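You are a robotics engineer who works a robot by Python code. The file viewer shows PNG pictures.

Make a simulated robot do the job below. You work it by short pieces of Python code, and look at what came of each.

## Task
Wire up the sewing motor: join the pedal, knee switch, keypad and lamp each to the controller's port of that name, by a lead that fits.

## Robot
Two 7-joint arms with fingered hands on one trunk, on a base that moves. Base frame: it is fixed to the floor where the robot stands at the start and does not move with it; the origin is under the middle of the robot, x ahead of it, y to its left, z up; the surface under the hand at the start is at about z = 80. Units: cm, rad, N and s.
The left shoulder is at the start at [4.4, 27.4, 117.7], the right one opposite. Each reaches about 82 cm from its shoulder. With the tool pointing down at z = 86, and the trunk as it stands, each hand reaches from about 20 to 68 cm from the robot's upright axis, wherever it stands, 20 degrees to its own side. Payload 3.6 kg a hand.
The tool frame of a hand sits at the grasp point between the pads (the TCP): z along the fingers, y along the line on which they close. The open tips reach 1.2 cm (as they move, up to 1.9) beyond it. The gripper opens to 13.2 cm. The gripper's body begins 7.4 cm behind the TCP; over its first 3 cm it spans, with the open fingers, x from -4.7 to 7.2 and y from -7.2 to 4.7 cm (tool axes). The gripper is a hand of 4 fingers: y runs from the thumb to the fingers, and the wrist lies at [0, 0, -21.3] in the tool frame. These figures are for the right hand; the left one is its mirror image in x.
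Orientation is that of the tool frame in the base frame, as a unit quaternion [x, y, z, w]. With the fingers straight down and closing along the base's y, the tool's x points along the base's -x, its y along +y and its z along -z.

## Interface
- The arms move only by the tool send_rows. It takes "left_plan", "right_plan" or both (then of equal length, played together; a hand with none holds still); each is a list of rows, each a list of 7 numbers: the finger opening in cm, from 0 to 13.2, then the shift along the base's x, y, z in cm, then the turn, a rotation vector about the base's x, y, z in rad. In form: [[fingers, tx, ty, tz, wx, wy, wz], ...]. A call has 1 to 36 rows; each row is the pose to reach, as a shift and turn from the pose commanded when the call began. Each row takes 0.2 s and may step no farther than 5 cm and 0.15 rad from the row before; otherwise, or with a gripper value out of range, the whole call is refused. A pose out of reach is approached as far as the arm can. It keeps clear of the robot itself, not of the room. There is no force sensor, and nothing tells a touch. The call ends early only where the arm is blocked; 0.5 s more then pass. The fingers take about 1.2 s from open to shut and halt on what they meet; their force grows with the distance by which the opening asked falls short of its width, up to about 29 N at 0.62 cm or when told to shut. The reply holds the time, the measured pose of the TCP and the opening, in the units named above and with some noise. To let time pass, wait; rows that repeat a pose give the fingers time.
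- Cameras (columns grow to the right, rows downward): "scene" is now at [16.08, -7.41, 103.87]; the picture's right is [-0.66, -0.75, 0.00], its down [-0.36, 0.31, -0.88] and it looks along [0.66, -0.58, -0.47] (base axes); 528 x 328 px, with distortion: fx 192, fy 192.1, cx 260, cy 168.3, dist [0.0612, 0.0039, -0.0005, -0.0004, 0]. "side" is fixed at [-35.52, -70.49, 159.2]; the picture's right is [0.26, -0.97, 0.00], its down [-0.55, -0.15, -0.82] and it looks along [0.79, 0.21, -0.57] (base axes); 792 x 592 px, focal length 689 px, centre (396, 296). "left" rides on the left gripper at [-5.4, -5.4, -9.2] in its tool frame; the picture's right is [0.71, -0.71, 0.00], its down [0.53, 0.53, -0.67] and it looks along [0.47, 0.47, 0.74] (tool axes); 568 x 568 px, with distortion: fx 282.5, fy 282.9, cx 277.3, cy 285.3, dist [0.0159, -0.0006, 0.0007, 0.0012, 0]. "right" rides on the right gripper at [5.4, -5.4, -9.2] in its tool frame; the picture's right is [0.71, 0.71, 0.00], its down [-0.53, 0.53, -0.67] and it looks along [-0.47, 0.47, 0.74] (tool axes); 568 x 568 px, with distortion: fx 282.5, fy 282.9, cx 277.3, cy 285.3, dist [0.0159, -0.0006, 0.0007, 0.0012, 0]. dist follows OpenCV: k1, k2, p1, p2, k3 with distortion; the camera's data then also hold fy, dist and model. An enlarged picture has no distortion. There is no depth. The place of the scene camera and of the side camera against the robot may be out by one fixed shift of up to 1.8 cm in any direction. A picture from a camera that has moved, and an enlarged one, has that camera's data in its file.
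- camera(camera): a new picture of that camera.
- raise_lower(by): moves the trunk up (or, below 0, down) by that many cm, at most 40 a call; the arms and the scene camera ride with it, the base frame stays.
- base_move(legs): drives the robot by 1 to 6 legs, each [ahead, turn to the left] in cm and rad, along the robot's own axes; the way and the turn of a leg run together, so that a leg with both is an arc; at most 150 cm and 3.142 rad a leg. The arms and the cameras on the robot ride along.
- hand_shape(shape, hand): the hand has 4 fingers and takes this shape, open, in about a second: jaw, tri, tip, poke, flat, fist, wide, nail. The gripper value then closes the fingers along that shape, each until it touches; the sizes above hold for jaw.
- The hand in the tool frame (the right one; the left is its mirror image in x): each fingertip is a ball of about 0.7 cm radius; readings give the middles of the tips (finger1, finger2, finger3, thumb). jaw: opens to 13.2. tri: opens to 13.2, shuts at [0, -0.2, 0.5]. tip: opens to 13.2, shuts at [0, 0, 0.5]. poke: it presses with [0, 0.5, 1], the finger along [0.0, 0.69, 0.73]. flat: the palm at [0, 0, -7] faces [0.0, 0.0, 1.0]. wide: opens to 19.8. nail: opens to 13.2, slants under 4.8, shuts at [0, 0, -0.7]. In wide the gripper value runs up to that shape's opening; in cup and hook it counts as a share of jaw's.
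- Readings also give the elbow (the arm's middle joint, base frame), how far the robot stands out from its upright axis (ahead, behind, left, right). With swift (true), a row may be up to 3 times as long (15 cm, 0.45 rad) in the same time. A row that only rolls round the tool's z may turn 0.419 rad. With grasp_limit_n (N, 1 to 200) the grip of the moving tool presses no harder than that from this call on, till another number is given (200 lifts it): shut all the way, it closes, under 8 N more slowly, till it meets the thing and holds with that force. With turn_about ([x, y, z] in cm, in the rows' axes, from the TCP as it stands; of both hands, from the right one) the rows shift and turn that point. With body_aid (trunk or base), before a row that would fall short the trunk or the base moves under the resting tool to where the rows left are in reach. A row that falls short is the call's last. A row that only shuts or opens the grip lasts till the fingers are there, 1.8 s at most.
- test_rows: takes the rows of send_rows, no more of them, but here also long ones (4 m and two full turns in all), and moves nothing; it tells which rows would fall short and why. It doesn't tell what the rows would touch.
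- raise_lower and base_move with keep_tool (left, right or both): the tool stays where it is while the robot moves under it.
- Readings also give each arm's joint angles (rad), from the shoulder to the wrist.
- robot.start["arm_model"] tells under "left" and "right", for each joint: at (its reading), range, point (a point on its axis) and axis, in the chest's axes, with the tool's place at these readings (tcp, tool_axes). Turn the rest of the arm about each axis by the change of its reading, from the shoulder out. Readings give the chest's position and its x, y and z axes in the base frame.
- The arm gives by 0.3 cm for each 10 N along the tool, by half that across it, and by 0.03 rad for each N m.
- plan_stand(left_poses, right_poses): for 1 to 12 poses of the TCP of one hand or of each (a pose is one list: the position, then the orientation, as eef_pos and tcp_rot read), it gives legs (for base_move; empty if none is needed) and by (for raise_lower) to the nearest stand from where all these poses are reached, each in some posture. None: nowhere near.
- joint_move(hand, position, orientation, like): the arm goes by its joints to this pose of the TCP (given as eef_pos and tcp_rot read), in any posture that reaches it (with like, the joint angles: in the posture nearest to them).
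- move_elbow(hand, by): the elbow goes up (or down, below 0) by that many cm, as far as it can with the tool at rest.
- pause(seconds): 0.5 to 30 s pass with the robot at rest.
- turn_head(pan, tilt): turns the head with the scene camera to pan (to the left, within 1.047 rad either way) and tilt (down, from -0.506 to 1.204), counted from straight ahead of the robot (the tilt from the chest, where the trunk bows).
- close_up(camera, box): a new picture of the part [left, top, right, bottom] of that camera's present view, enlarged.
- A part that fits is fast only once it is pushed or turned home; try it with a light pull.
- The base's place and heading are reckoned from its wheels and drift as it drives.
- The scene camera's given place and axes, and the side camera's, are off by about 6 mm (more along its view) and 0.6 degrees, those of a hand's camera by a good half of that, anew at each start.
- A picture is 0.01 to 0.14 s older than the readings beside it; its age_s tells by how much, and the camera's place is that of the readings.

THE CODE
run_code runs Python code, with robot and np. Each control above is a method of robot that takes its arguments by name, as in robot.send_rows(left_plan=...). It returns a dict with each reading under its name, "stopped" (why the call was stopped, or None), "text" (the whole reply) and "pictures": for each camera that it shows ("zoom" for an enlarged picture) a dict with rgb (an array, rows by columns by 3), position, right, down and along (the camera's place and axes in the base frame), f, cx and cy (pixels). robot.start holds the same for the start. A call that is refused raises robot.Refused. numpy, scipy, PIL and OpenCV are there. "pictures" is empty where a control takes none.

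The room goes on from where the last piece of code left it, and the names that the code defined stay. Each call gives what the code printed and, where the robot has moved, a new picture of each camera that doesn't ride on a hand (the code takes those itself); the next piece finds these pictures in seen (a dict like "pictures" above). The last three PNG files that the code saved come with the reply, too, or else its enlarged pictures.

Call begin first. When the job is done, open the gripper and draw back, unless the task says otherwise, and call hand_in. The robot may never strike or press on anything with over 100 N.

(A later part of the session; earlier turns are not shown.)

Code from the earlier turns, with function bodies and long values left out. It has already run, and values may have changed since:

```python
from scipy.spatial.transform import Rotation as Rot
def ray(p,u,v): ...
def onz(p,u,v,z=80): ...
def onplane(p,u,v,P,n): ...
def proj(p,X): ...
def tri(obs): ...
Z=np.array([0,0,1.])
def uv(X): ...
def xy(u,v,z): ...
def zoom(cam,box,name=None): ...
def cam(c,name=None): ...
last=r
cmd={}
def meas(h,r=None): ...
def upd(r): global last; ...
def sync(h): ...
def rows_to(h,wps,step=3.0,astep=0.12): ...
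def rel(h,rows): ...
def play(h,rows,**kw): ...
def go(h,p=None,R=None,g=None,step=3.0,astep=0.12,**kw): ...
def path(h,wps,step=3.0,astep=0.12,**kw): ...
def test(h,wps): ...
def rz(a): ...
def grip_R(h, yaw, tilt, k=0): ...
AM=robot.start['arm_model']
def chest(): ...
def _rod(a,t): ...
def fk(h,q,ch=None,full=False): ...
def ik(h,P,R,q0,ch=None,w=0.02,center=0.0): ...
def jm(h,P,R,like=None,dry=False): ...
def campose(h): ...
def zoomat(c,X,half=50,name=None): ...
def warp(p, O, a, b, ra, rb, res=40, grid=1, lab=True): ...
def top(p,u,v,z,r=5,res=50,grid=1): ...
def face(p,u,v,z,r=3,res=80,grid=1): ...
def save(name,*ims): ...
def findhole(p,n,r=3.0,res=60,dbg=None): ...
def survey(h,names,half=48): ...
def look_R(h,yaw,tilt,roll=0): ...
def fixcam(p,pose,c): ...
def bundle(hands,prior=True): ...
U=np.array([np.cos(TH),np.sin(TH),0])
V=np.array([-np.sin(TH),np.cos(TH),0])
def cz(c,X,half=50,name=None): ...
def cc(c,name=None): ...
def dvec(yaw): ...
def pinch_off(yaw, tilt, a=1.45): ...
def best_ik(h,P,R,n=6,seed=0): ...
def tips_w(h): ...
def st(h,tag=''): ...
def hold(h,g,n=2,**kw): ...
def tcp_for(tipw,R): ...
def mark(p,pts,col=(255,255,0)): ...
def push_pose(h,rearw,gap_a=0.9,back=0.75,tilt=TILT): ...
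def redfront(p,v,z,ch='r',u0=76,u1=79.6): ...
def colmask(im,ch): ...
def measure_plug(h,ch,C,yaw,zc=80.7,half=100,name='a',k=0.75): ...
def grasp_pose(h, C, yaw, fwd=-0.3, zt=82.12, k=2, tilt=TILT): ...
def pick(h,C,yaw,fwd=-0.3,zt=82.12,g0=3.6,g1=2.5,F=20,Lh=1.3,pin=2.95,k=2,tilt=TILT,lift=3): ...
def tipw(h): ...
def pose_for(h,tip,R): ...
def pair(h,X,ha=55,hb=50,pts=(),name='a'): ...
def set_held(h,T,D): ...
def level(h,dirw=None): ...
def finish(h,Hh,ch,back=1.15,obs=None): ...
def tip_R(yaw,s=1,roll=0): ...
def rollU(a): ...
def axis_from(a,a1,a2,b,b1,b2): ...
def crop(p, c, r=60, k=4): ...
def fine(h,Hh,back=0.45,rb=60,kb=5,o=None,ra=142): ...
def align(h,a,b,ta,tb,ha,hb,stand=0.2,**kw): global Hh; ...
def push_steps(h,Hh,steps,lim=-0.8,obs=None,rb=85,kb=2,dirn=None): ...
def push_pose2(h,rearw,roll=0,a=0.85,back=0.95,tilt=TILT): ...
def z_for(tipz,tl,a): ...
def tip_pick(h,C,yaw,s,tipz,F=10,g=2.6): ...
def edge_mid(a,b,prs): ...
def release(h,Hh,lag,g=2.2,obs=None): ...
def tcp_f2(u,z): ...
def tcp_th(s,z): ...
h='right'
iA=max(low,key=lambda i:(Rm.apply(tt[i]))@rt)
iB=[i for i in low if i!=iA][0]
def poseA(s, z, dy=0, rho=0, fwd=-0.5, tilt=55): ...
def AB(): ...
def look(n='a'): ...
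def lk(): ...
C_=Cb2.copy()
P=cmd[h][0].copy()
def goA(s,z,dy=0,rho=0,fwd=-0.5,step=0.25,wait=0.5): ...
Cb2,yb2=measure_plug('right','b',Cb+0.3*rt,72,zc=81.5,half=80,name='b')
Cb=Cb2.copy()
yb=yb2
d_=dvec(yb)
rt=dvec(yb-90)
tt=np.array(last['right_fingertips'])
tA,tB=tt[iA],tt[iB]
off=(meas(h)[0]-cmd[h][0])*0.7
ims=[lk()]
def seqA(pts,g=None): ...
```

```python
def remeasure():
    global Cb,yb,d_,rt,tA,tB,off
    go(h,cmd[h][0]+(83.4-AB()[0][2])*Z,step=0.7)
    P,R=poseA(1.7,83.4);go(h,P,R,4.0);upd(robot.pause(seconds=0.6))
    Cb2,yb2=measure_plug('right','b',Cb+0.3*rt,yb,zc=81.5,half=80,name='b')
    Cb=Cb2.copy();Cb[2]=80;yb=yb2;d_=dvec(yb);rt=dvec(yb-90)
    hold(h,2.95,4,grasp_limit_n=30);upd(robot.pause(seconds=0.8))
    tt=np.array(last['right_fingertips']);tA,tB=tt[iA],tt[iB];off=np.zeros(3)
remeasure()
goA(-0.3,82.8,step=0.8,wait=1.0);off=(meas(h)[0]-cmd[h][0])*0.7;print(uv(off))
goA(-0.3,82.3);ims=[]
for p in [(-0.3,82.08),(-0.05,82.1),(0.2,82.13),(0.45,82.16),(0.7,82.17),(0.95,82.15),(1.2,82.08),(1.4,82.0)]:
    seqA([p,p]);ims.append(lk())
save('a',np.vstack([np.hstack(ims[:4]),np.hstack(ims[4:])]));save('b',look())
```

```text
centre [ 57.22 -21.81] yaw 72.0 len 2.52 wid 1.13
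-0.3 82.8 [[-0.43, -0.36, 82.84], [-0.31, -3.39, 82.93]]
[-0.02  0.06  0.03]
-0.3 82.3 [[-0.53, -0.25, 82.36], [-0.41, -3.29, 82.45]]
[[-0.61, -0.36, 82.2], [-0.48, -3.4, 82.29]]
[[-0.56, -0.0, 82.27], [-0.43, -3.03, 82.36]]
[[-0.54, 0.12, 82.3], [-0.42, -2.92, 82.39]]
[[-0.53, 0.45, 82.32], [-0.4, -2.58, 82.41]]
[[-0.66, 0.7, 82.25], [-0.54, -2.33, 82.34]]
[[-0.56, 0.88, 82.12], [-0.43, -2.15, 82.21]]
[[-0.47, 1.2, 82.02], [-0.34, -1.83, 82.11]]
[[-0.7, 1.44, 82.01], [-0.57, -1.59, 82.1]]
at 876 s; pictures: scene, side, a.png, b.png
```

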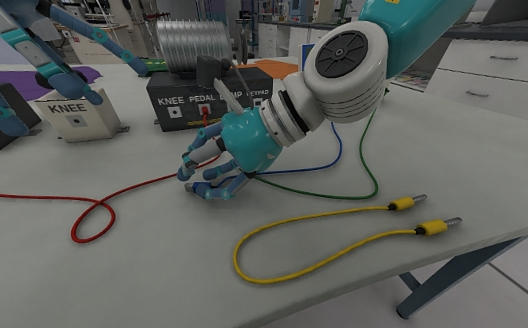

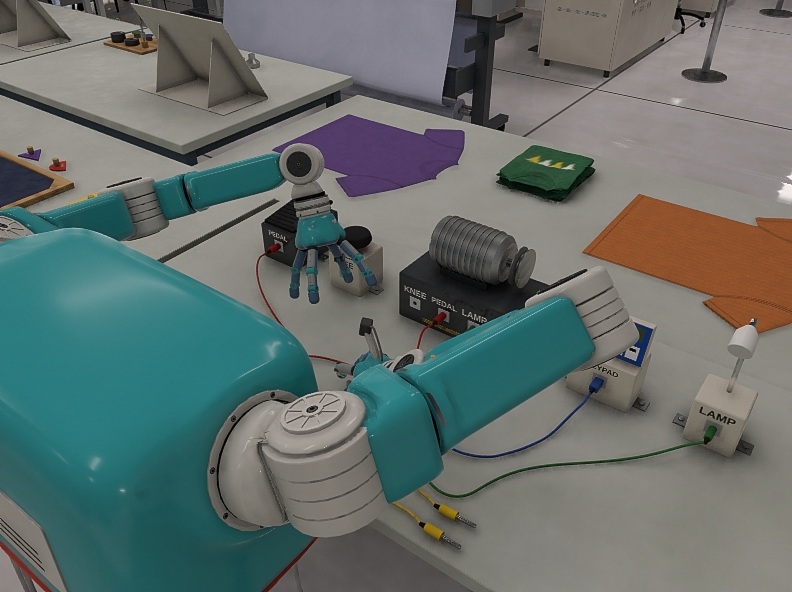

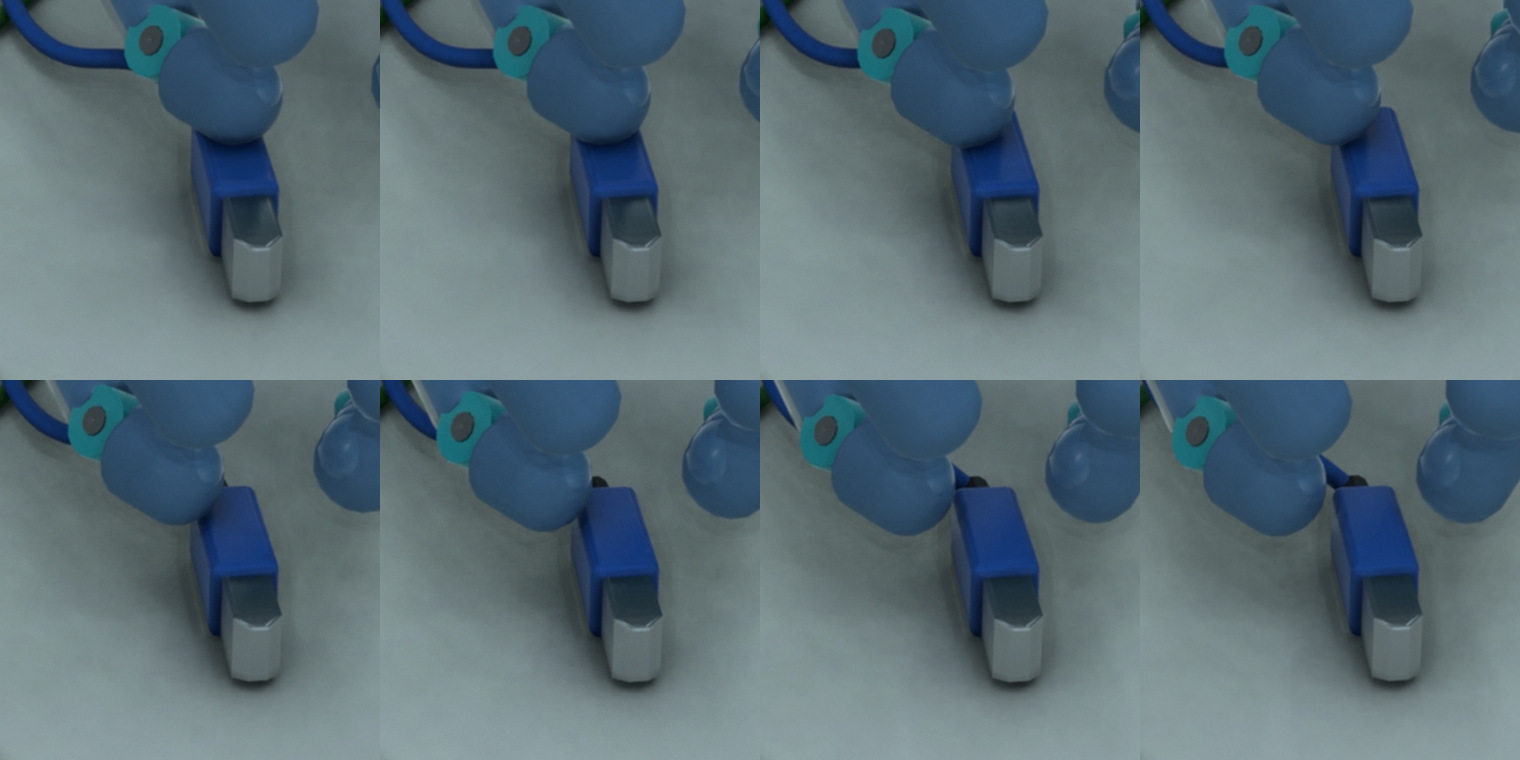

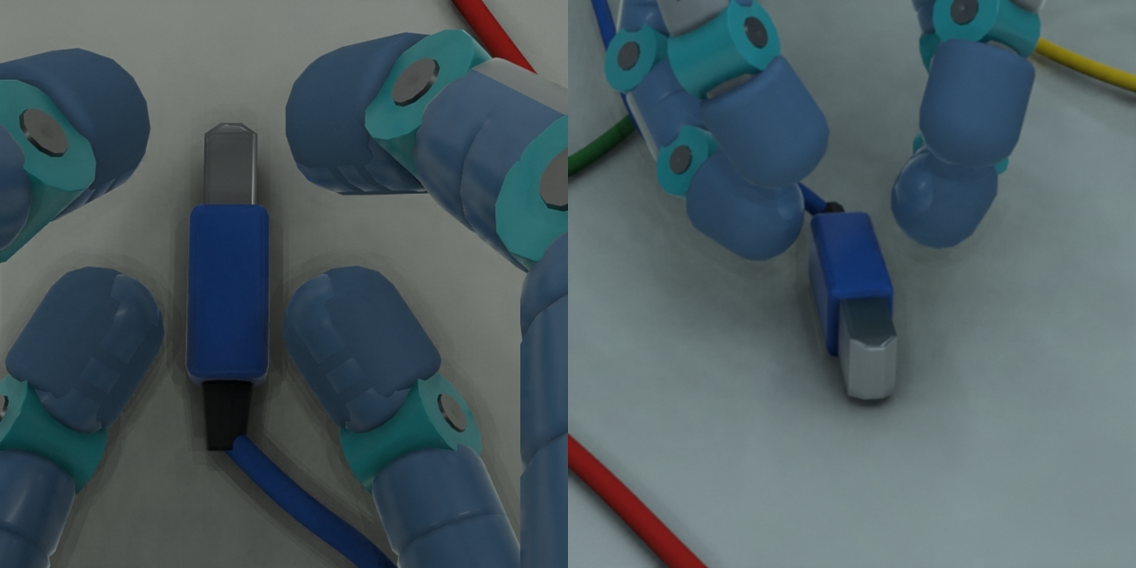

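```python
remeasure()
goA(-1.7,83.2,-25,0,0.15,step=0.8,wait=1.0);off=(meas(h)[0]-cmd[h][0])*0.7;print(uv(off))
goA(-1.7,81.42,-25,0,0.15,step=0.6);ims=[lk()]
for p in [(-1.35,81.42),(-1.15,81.45),(-0.95,81.52)]:
    goA(*p,-25,0,0.15);ims.append(lk())
save('a',np.hstack(ims));save('b',look())
```

```text
centre [ 57.32 -21.83] yaw 70.9 len 2.54 wid 1.14
-1.7 83.2 [[0.13, -1.65, 83.12], [1.4, -4.23, 83.1]]
[ 0.03 -0.02 -0.06]
-1.7 81.42 [[0.05, -1.73, 81.59], [1.32, -4.31, 81.57]]
-1.35 81.42 [[0.1, -1.35, 81.57], [1.37, -3.93, 81.55]]
-1.15 81.45 [[0.22, -1.35, 81.5], [1.49, -3.93, 81.48]]
-0.95 81.52 [[0.17, -1.13, 81.64], [1.45, -3.71, 81.62]]
at 889 s; pictures: scene, side, a.png, b.png
```

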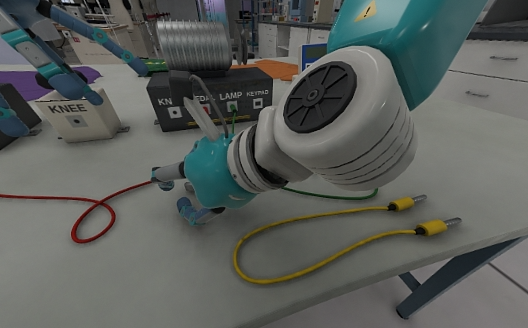

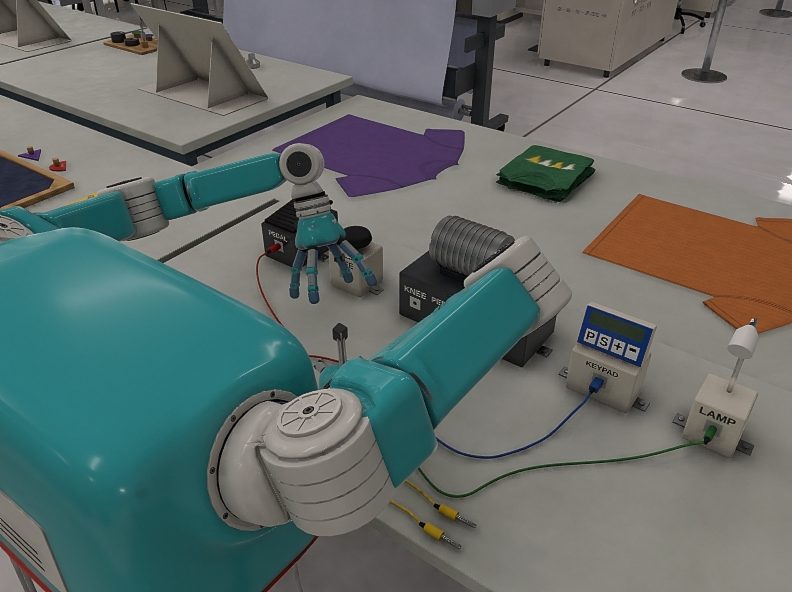

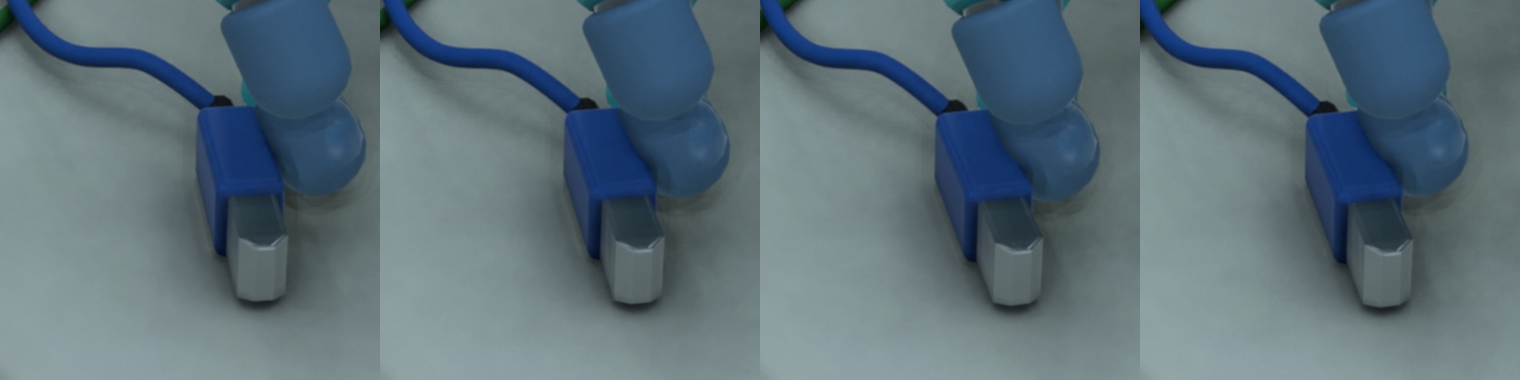

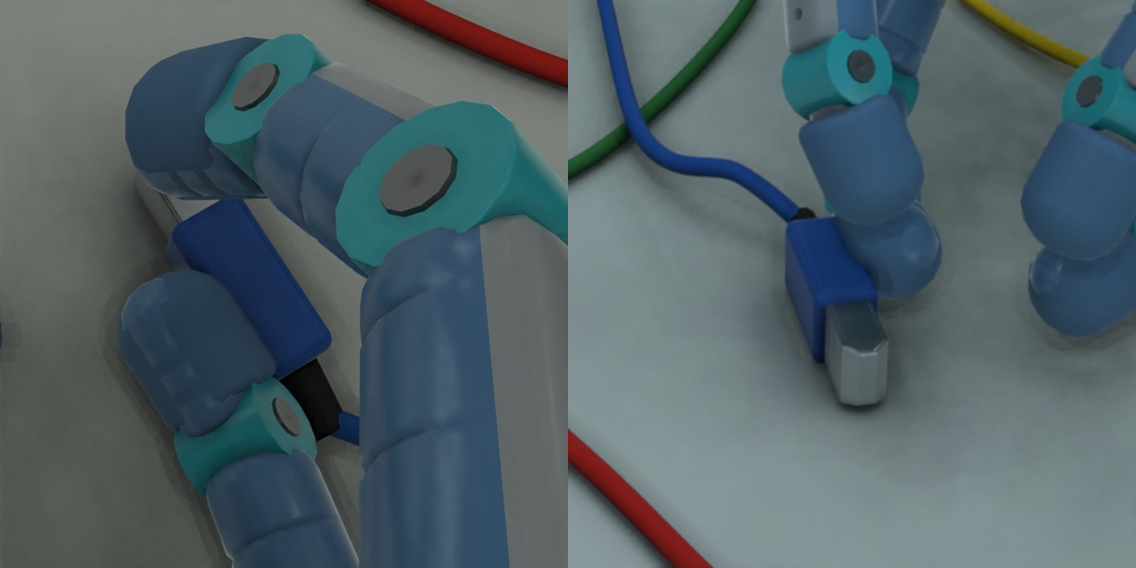

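```python
goA(-1.6,81.7,-25,0,0.15);remeasure()
print(uv(Cb),yb)
ql=np.array(last['left_joint angles']);print(ql,AM['left']['range'])
def Rleft(y,roll,tilt=57):
    # y: yaw of the pin; left hand faces it; roll>0: its top goes to the plug's left side
    return Rot.from_rotvec(-dvec(y)*np.radians(roll))*grip_R('left',y+180,tilt,2)
print(uv(Rleft(70,90).apply([0,0,-21])))
for y in (71,85):
    P=Cb+2.1*dvec(y)+2*Z
    for q,m in best_ik('left',P,Rleft(y,0),n=12):
        print(y,'start',q,round(m,2));qq=q
        for t in np.linspace(0,1,6)[1:]:
            qq,e,mm=ik('left',P+9*Z*min(1,2*t),Rleft(y+(65-y)*t,90*t),qq,w=0.05,center=0.1)
            print('    ',round(t,1),qq,round(e,2),round(mm,2))
```

```text
-1.6 81.7 [[0.25, -1.58, 81.79], [1.52, -4.16, 81.77]]
centre [ 57.75 -21.89] yaw 76.2 len 2.55 wid 1.14
[ 57.75 -21.89  80.  ] 76.20521086555972
[ 1.15  0.67 -0.81  1.44  1.66 -1.6  -1.87] [[-1.15192, 2.96706], [-0.40143, 2.56563], [-2.56563, 2.56563], [0.03491, 2.51327], [-2.86234, 2.86234], [-2.00713, 2.00713], [-3.00197, 3.00197]]
[-4.72 20.46 -0.  ]
71 start [ 0.86  0.59 -0.99  1.43 -1.18  1.06 -2.1 ] 0.9
     0.2 [ 0.8   0.66 -0.91  1.65 -1.31  0.93 -2.2 ] 0.0 0.81
     0.4 [ 0.72  0.7  -0.81  1.81 -1.42  0.83 -2.35] 0.0 0.66
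     0.6 [ 0.59  0.66 -0.71  1.87 -1.47  0.76 -2.63] 0.0 0.38
     0.8 [ 0.38  0.44 -0.46  1.87 -1.57  0.89 -3.  ] 0.52 0.0
     1.0 [ 0.63  0.8  -0.98  2.01 -1.57  0.19 -3.  ] 4.36 0.0
71 start [ 0.77  0.51 -0.81  1.43  1.8  -1.19  1.09] 0.81
     0.2 [ 0.7   0.57 -0.75  1.64  1.7  -1.07  0.98] 0.0 0.87
     0.4 [ 0.63  0.6  -0.68  1.8   1.62 -0.96  0.81] 0.0 0.71
     0.6 [ 0.53  0.58 -0.61  1.87  1.6  -0.87  0.52] 0.0 0.64
     0.8 [ 0.41  0.49 -0.52  1.85  1.66 -0.83  0.08] 0.0 0.66
     1.0 [ 0.31  0.35 -0.41  1.76  1.79 -0.9  -0.43] 0.0 0.75
71 start [ 1.69  0.49 -2.36  1.43 -2.5  -0.78 -0.1 ] 0.21
     0.2 [ 1.71  0.65 -2.26  1.65 -2.4  -0.57 -0.51] 0.0 0.3
     0.4 [ 1.66  0.8  -2.12  1.81 -2.28 -0.43 -0.96] 0.0 0.45
     0.6 [ 1.49  0.9  -1.93  1.89 -2.16 -0.36 -1.44] 0.0 0.63
     0.8 [ 1.3   0.91 -1.79  1.87 -2.14 -0.42 -1.85] 0.0 0.64
     1.0 [ 1.17  0.88 -1.72  1.79 -2.21 -0.59 -2.13] 0.0 0.66
71 start [ 1.71  0.47 -2.41  1.43  0.71  0.8   3.  ] 0.0
     0.2 [ 1.71  0.65 -2.25  1.65  0.72  0.57  2.65] 0.0 0.32
     0.4 [ 1.6   0.83 -2.04  1.81  0.72  0.38  2.29] 0.0 0.53
     0.6 [ 1.38  0.93 -1.78  1.89  0.69  0.28  1.93] 0.0 0.62
     0.8 [ 1.12  0.93 -1.55  1.87  0.59  0.3   1.62] 0.0 0.64
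     1.0 [ 0.93  0.88 -1.4   1.79  0.46  0.44  1.37] 0.0 0.72
85 start [ 0.64  0.57 -0.78  1.66  1.6  -0.99  1.38] 0.86
     0.2 [ 0.62  0.62 -0.76  1.82  1.49 -0.91  1.25] 0.0 0.7
     0.4 [ 0.59  0.66 -0.72  1.93  1.43 -0.82  1.05] 0.0 0.58
     0.6 [ 0.52  0.65 -0.67  1.97  1.47 -0.73  0.7 ] 0.0 0.55
     0.8 [ 0.39  0.54 -0.57  1.91  1.62 -0.73  0.14] 0.0 0.61
     1.0 [ 0.3   0.37 -0.42  1.78  1.8  -0.88 -0.43] 0.0 0.73
85 start [ 0.81  0.7  -1.04  1.66 -1.33  0.77 -1.8 ] 0.85
     0.2 [ 0.81  0.77 -1.03  1.83 -1.48  0.66 -1.89] 0.0 0.69
     0.4 [ 0.8   0.82 -1.01  1.94 -1.57  0.55 -2.06] 0.0 0.57
     0.6 [ 0.71  0.82 -0.94  1.97 -1.54  0.46 -2.43] 0.0 0.54
     0.8 [ 0.41  0.56 -0.59  1.91 -1.5   0.71 -3.  ] 0.0 0.0
     1.0 [ 0.63  0.81 -1.    2.02 -1.57  0.17 -3.  ] 4.28 0.0
85 start [ 1.64  0.63 -2.25  1.66 -2.29 -0.47 -0.27] 0.32
     0.2 [ 1.6   0.77 -2.1   1.83 -2.18 -0.29 -0.72] 0.0 0.47
     0.4 [ 1.47  0.91 -1.88  1.95 -2.06 -0.16 -1.23] 0.0 0.57
     0.6 [ 1.29  0.96 -1.69  1.98 -2.01 -0.15 -1.68] 0.0 0.53
     0.8 [ 1.19  0.94 -1.67  1.93 -2.09 -0.32 -1.95] 0.0 0.58
     1.0 [ 1.15  0.89 -1.7   1.81 -2.22 -0.57 -2.13] 0.0 0.64
85 start [ 1.68  0.59 -2.31  1.66  0.97  0.52  2.8 ] 0.2
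     0.2 [ 1.61  0.77 -2.11  1.83  0.99  0.3   2.39] 0.0 0.45
     0.4 [ 1.45  0.91 -1.85  1.95  0.98  0.13  2.  ] 0.0 0.57
     0.6 [ 1.23  0.97 -1.62  1.98  0.88  0.1   1.69] 0.0 0.53
     0.8 [ 1.07  0.94 -1.5   1.93  0.72  0.23  1.46] 0.0 0.59
     1.0 [ 0.95  0.89 -1.44  1.81  0.54  0.44  1.3 ] 0.0 0.7
at 896 s; pictures: scene, side, b.png
```

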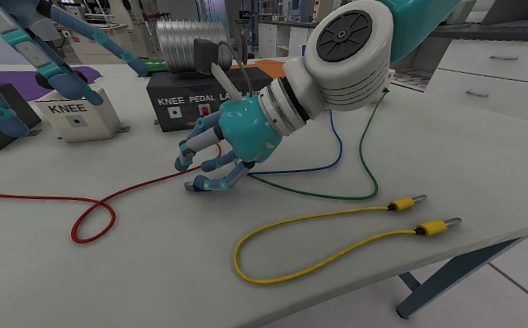

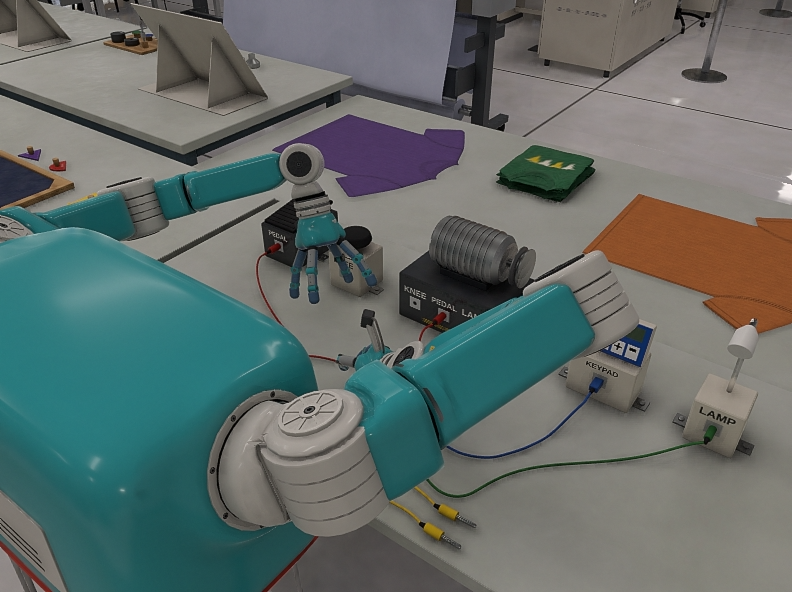

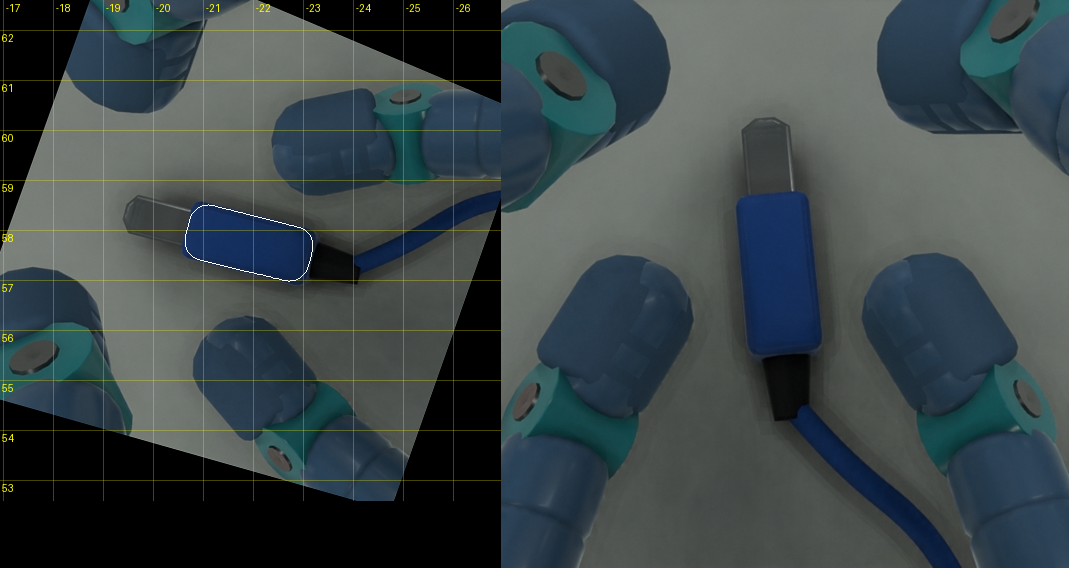

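```python
go('right',cmd['right'][0]+10*Z-9*d_,g=6)
L='left'
go(L,xy(60,-10,98),g=6)
R0=cmd[L][1];q0=np.array(last['left_joint angles'])
q1,_,_=ik(L,cmd[L][0],R0*Rot.from_rotvec([0,0,0.3]),q0,w=0.5);sg=np.sign(q1[6]-q0[6]);print(q0,q1,sg)
path(L,[(None,R0*Rot.from_rotvec([0,0,sg*np.pi*k/4]),None) for k in range(1,5)],astep=0.14)
print(last['left_joint angles'])
Cpin=Cb+2.05*d_;Cpin[2]=80.75
P,R=grasp_pose(L,Cpin,yb+180,fwd=0,zt=82.2,tilt=55)
print(np.degrees((R*cmd[L][1].inv()).magnitude()))
go(L,P+9*Z,R);go(L,P+4.5*Z,R);upd(robot.pause(seconds=0.8));print(last['left_joint angles'],uv(last['left_elbow']))
Cb3,yb3=measure_plug(L,'b',Cb,yb,zc=81.5,half=80,name='b')
```

```text
[ 1.14  0.77 -0.74  1.7   1.74 -1.65 -1.67] [ 1.13  0.76 -0.73  1.71  1.72 -1.65 -1.98] -1.0
[1.279, 0.878, -0.974, 1.703, 1.88, -1.47, 1.422]
30.117210737266596
[0.899, 0.661, -0.955, 1.621, 1.868, -1.009, 1.311] [44.48 19.3  99.58]
centre [ 57.7  -21.82] yaw 75.7 len 2.53 wid 1.14
at 907 s; pictures: scene, side, b.png
```

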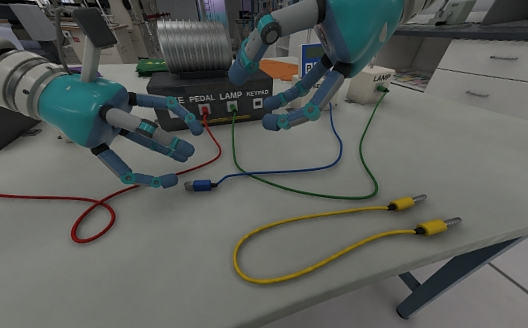

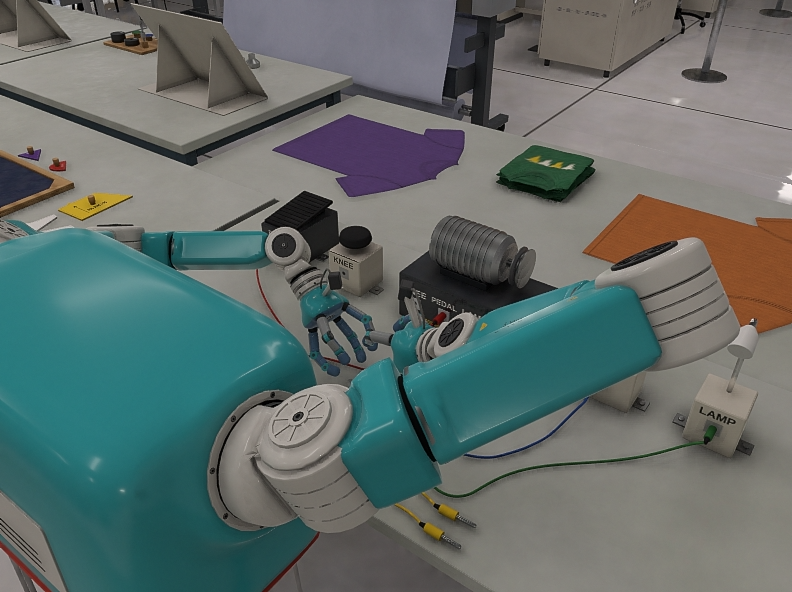

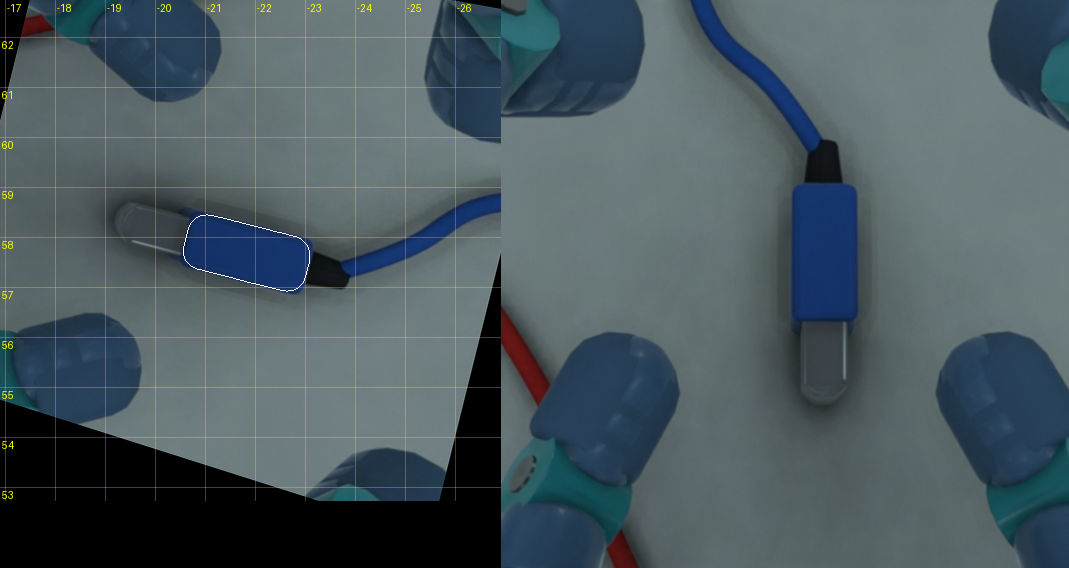

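```python
Cb=xy(57.71,-21.84,80);yb=75.8;d_=dvec(yb);rt=dvec(yb-90)
Cpin=Cb+1.85*d_;Cpin[2]=80.75
R=grip_R(L,yb+180,55,2);P=Cpin-pinch_off(yb+180,55,0.92);P[2]=82.0
go(L,P+[0,0,2.0],R,3.0,step=1.5,grasp_limit_n=30);upd(robot.pause(seconds=0.8))
e=meas(L)[0]-cmd[L][0];P=P-0.7*e*[1,1,0]
go(L,P+[0,0,0.5],step=0.8);upd(robot.pause(seconds=0.5))
a=cz(L,Cpin,90)
hold(L,2.0,3);go(L,P);upd(robot.pause(seconds=0.5));st(L,'pre');print(tips_w(L))
b=cz(L,Cpin,90);c=cz('right',Cpin,50)
save('a',a['rgb'],b['rgb'],c['rgb'])
```

```text
pre err [ 0.18 -0.04  0.04] rot [0.28 0.21 0.28] gap 1.9 tips [[-1.59, -0.02, 0.45], [-0.04, 1.53, 0.51], [1.65, -0.03, 0.58], [0.06, -1.53, 0.46]]
[[ 59.01 -21.55  82.71]
 [ 59.29 -20.37  80.88]
 [ 57.06 -19.82  80.78]
 [ 56.86 -20.97  82.63]]
at 912 s; pictures: scene, side, a.png
```

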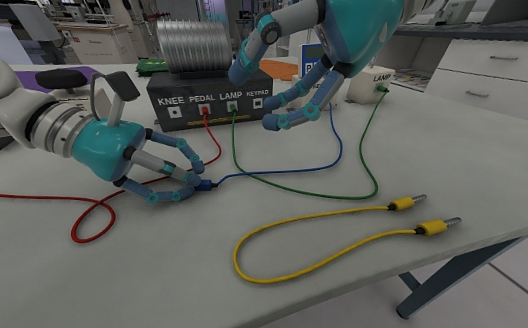

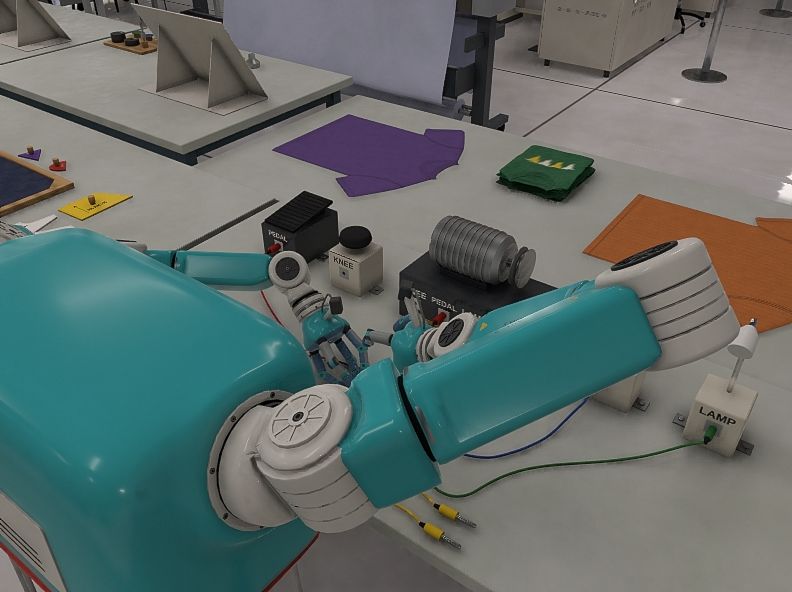

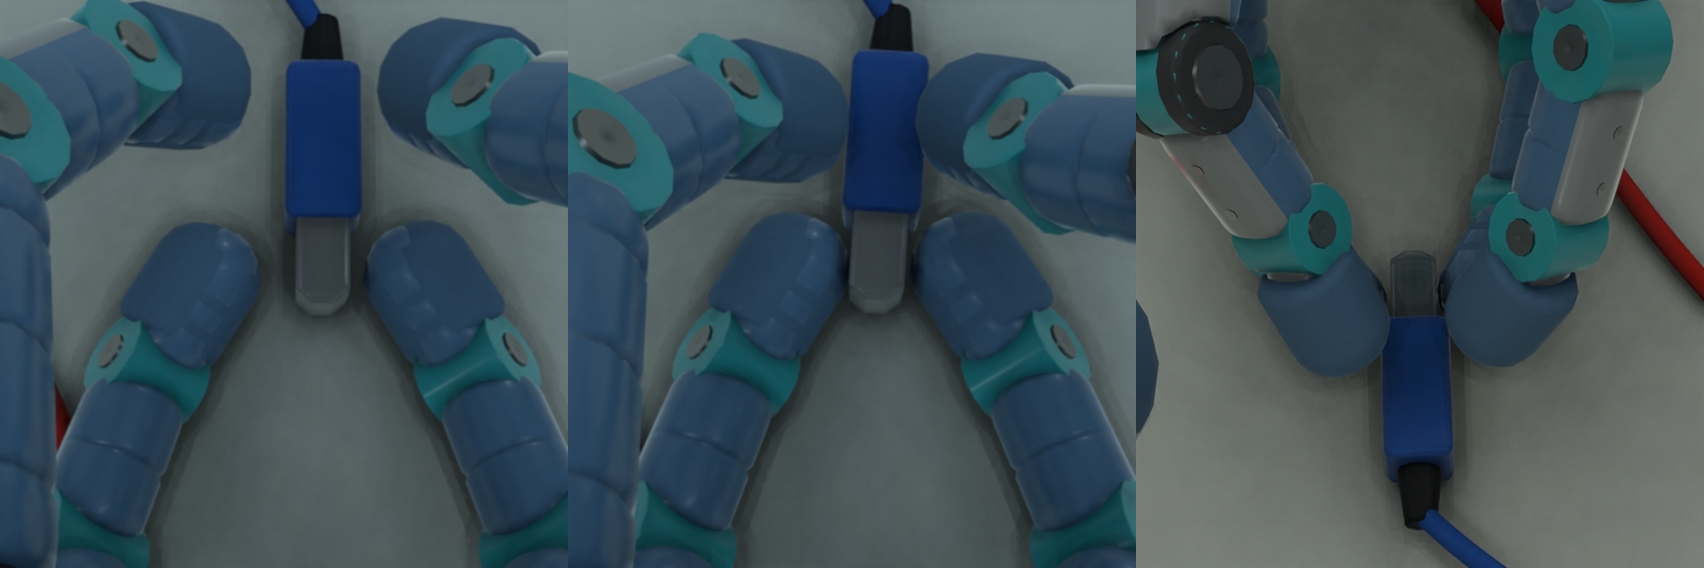

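```python
go(L,cmd[L][0]+0.15*d_-0.08*Z);hold(L,0.9,4,grasp_limit_n=22);upd(robot.pause(seconds=0.5));st(L,'shut');print(tips_w(L))
Pm,Rm=meas(L);CBL=(Rm.inv().apply(Cb+0.75*Z-Pm),Rm.inv().apply(d_))
a=cz(L,Cpin,90)
go(L,cmd[L][0]+1.5*Z,step=0.5);upd(robot.pause(seconds=0.8));st(L,'up')
b=cz(L,Cpin+1.5*Z,90);c=cz('scene',Cb+2*Z,28)
save('a',a['rgb'],b['rgb'],c['rgb'])
```

```text
shut err [ 0.24  0.   -0.01] rot [0.18 0.26 0.47] gap 0.82 tips [[-1.06, 0.01, 0.51], [-0.05, 1.28, 0.61], [1.35, -0.04, 0.58], [-0.03, -1.12, 0.55]]
[[ 58.82 -21.1   82.22]
 [ 59.19 -20.33  80.84]
 [ 57.33 -19.81  80.82]
 [ 57.31 -20.81  82.26]]
up err [0.19 0.07 0.07] rot [0.2  0.28 0.27] gap 0.98 tips [[-1.06, 0.01, 0.51], [0.0, 1.21, 0.52], [1.23, 0.04, 0.46], [-0.03, -1.12, 0.55]]
at 916 s; pictures: scene, side, a.png
```

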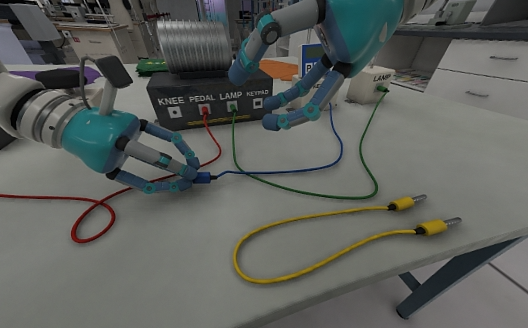

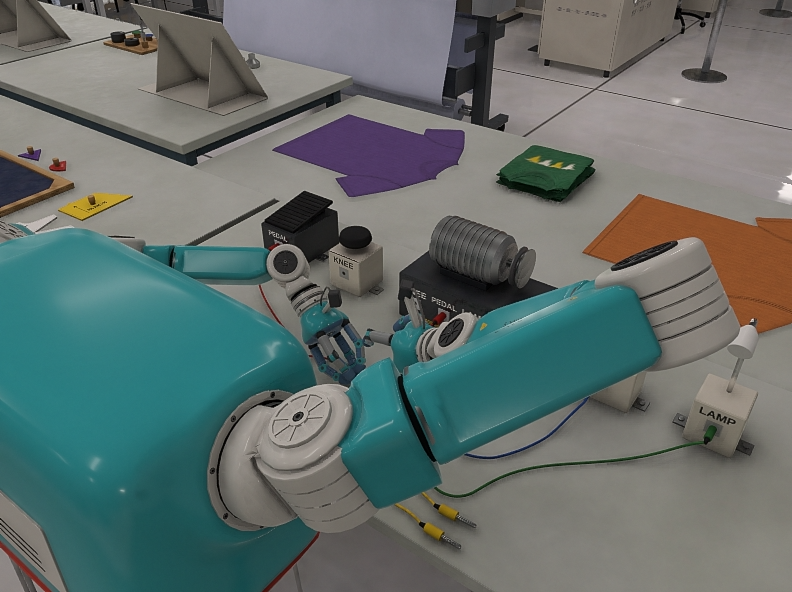

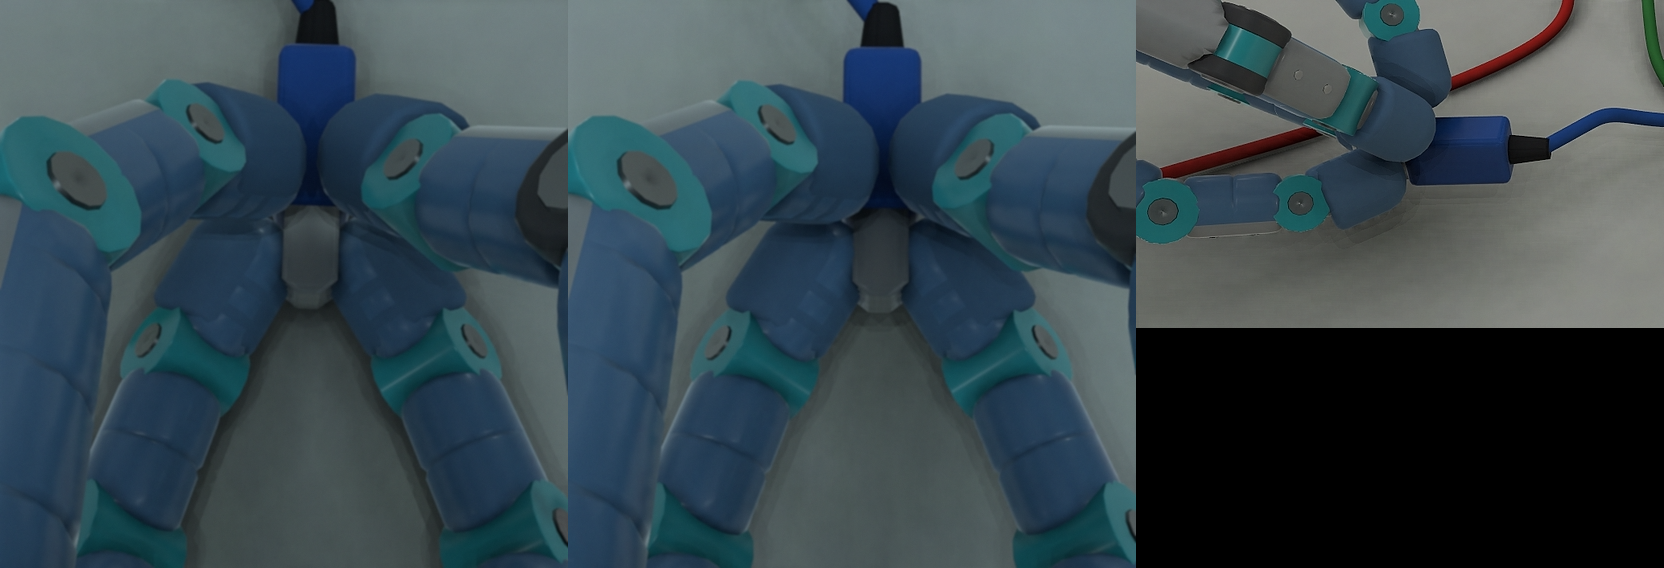

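```python
go('right',cmd['right'][0]-5*d_+3*Z)
def Lpose(C,y,roll):
    R=Rleft(y,roll,55);return C-R.apply(CBL[0]),R
for C,y,ro in [(xy(57.7,-21.8,86),74,15),(xy(57.7,-21.8,88),71,45),(xy(57.7,-21.8,89.5),68,70),(xy(57.7,-21.8,90),65,90)]:
    go(L,*Lpose(C,y,ro),step=1.2,astep=0.08);print(last['left_joint angles'],uv(last['left_elbow']),last['left_finger_gap'])
upd(robot.pause(seconds=0.8));st(L)
Ch=xy(57.7,-21.8,90)
a=cz(L,Ch,90);b=cz('right',Ch,60);c=cz('scene',Ch,35);save('a',a['rgb'],b['rgb'],c['rgb'])
```

```text
[0.84, 0.714, -0.937, 1.758, 1.751, -0.878, 1.178] [42.82 21.59 98.6 ] 0.94
[0.681, 0.759, -0.871, 1.93, 1.567, -0.637, 0.833] [39.47 23.46 96.13] 0.93
[0.504, 0.7, -0.763, 1.937, 1.705, -0.525, 0.195] [35.44 23.21 92.76] 0.87
[0.34, 0.51, -0.572, 1.813, 1.953, -0.688, -0.499] [31.49 19.01 87.47] 0.94
 err [ 0.11 -0.15  0.16] rot [-0.17  0.39 -0.16] gap 0.91 tips [[-1.06, 0.01, 0.51], [0.03, 1.19, 0.45], [1.12, 0.03, 0.44], [-0.03, -1.12, 0.55]]
at 924 s; pictures: scene, side, a.png
```

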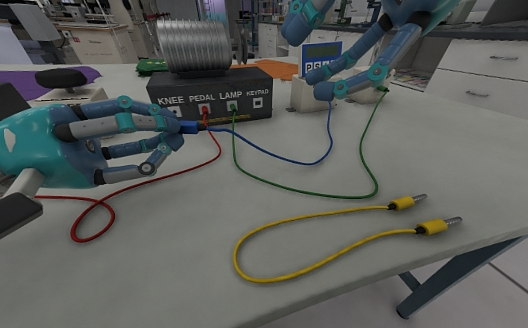

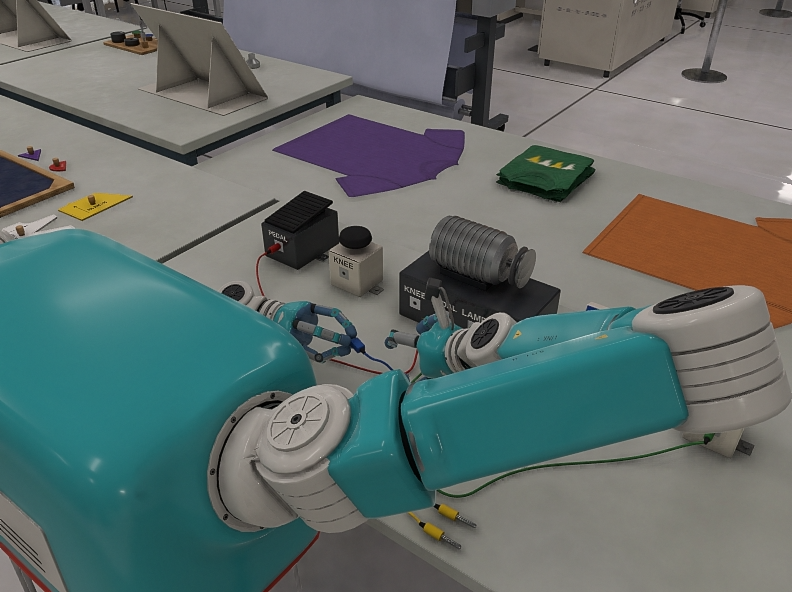

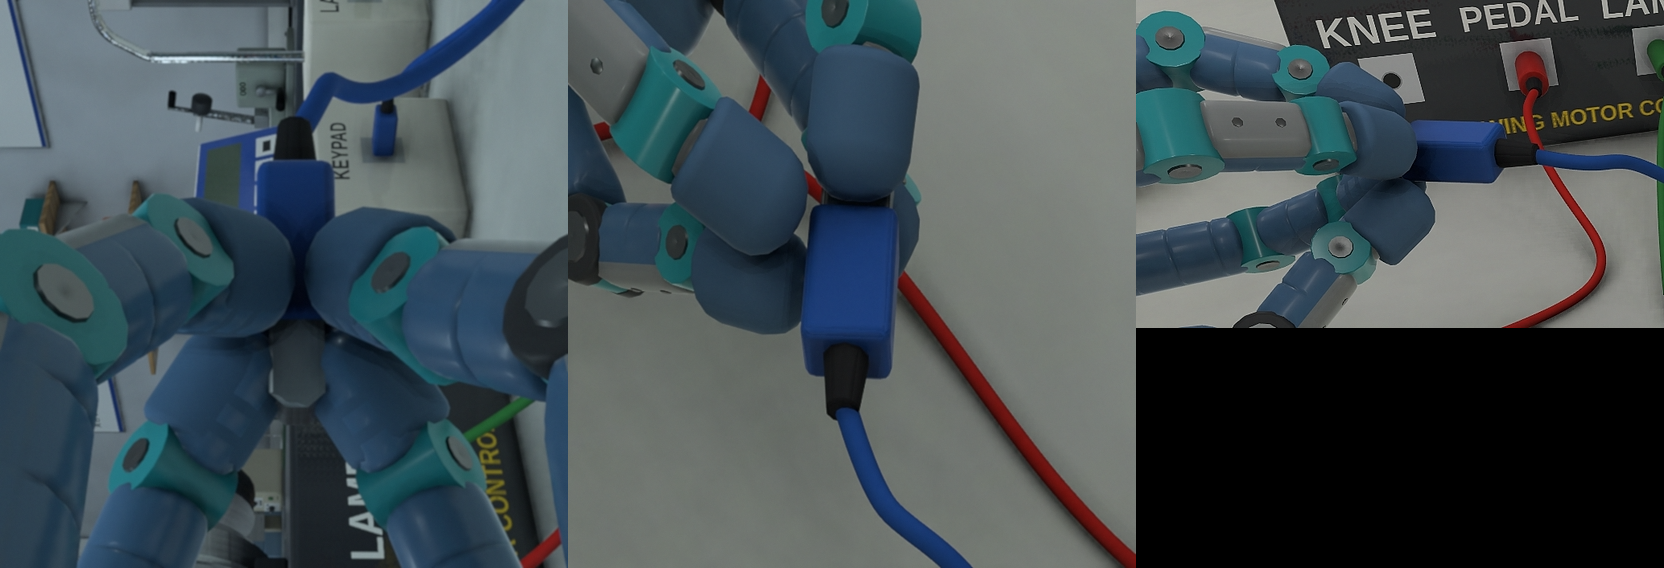

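```python
def Rpose(C,y,roll=12,fwd=-0.8,tilt=56,a=1.2):
    Q=Rot.from_rotvec(dvec(y)*np.radians(roll))
    return C+fwd*dvec(y)-Q.apply(pinch_off(y,tilt,a)),Q*grip_R('right',y,tilt,2)
P,R=Rpose(Ch,65)
print(test('right',[(P+4*Z-3*dvec(65),R),(P,R)]))
go('right',P+4*Z-3*dvec(65),R,4.0,step=2);upd(robot.pause(seconds=0.8));st('right');print(last['right_joint angles'])
a=cz('right',Ch,70);b=cz(L,Ch,70);save('a',mark(a,[Ch]),mark(b,[Ch]))
```

```text
every row is in reach
right fingertips at the last pose, as now bent (base frame): [[49.5, -42.2, 92.6], [46.7, -43.6, 88.3], [43.2, -39.9, 89.5], [45.9, -38.6, 93.6]]
 err [-0.11  0.07  0.01] rot [0.04 0.26 0.08] gap 4.07 tips [[2.67, 0.04, 0.5], [-0.03, 2.61, 0.53], [-2.58, 0.0, 0.47], [-0.03, -2.68, 0.45]]
[1.829, 0.963, -2.044, 2.204, -0.419, -0.204, -1.581]
at 927 s; pictures: scene, side, a.png
```

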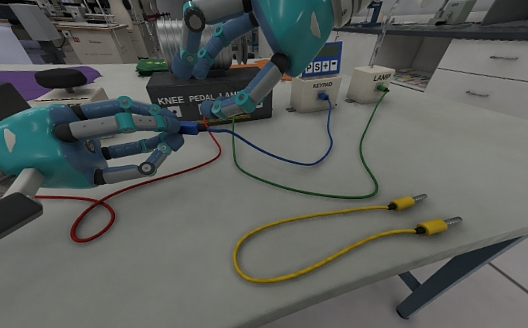

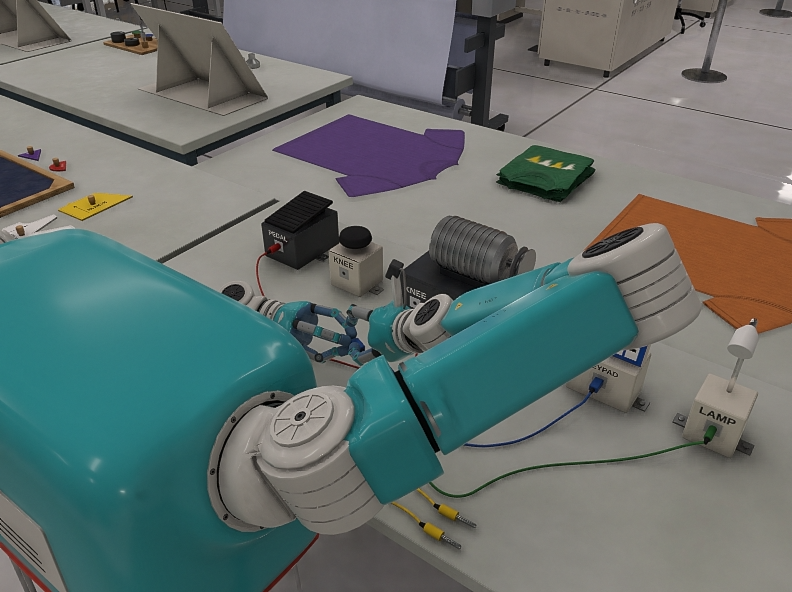

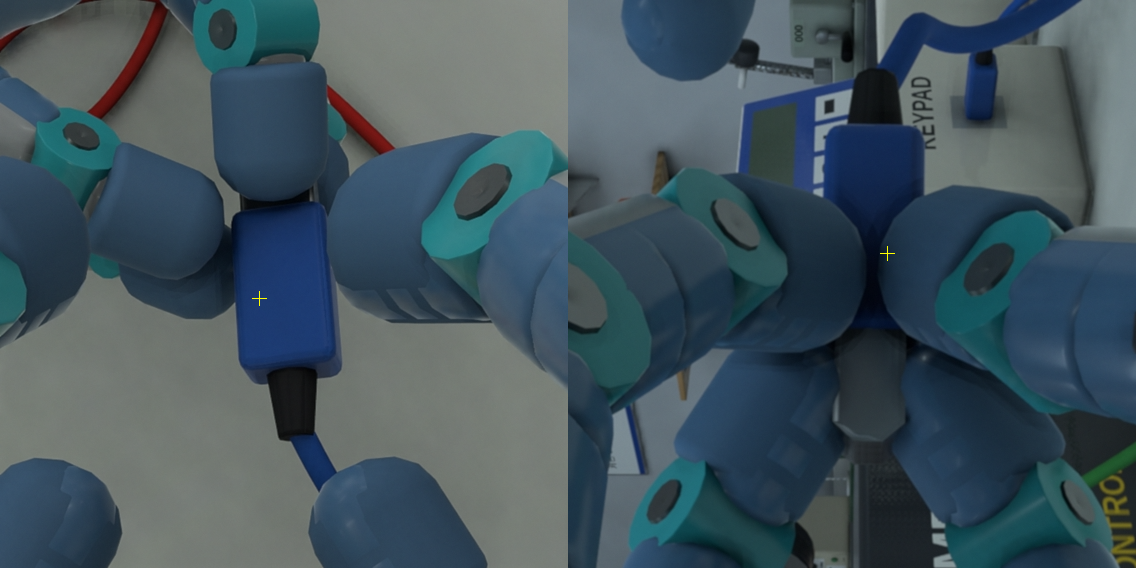

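```python
X,e=tri([(a,239,366),(b,258,127)]);print(uv(X),e)
cs=[onz(a,*p,X[2]) for p in [(233,208),(323,203),(336,360),(239,366)]];print([uv(c) for c in cs])
Ct=np.mean(cs,0);dd=(cs[0]+cs[1]-cs[2]-cs[3]);yh=np.degrees(np.arctan2(dd@V,dd@U));print(uv(Ct),yh)
Ch2=Ct-0.55*Z
P,R=Rpose(Ch2,yh)
go('right',P+1.8*Z-1.2*dvec(yh),R,3.6,step=1.0);upd(robot.pause(seconds=0.6))
go('right',P+0.3*Z-0.5*dvec(yh),R,step=0.6);upd(robot.pause(seconds=0.6));st('right');st(L);print(tips_w('right'),tips_w(L))
a=cz('right',Ch2,70);b=cz(L,Ch2,70);c=cz('scene',Ch2,30);save('a',a['rgb'],b['rgb'],c['rgb'])
```

```text
[ 56.89 -23.01  90.76] [0.09 0.09]
[array([ 57.99, -20.57,  90.76]), array([ 59.24, -21.23,  90.76]), array([ 58.29, -23.58,  90.76]), array([ 56.96, -22.95,  90.76])]
[ 58.12 -22.08  90.76] 67.32920678827963
 err [-0.03  0.05 -0.03] rot [-0.13  0.23 -0.08] gap 3.72 tips [[2.48, 0.07, 0.48], [-0.01, 2.43, 0.52], [-2.44, 0.04, 0.49], [-0.01, -2.46, 0.49]]
 err [ 0.12 -0.15  0.15] rot [-0.17  0.39 -0.16] gap 0.9 tips [[-1.06, 0.01, 0.51], [0.01, 1.17, 0.49], [1.12, 0.03, 0.44], [-0.03, -1.12, 0.55]]
[[ 60.31 -22.62  92.47]
 [ 58.94 -24.11  89.69]
 [ 55.85 -22.85  90.4 ]
 [ 57.12 -21.26  93.23]] [[ 56.9  -20.43  91.04]
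 [ 58.45 -20.14  91.1 ]
 [ 58.41 -20.11  89.51]
 [ 56.82 -20.49  89.52]]
at 930 s; pictures: scene, side, a.png
```

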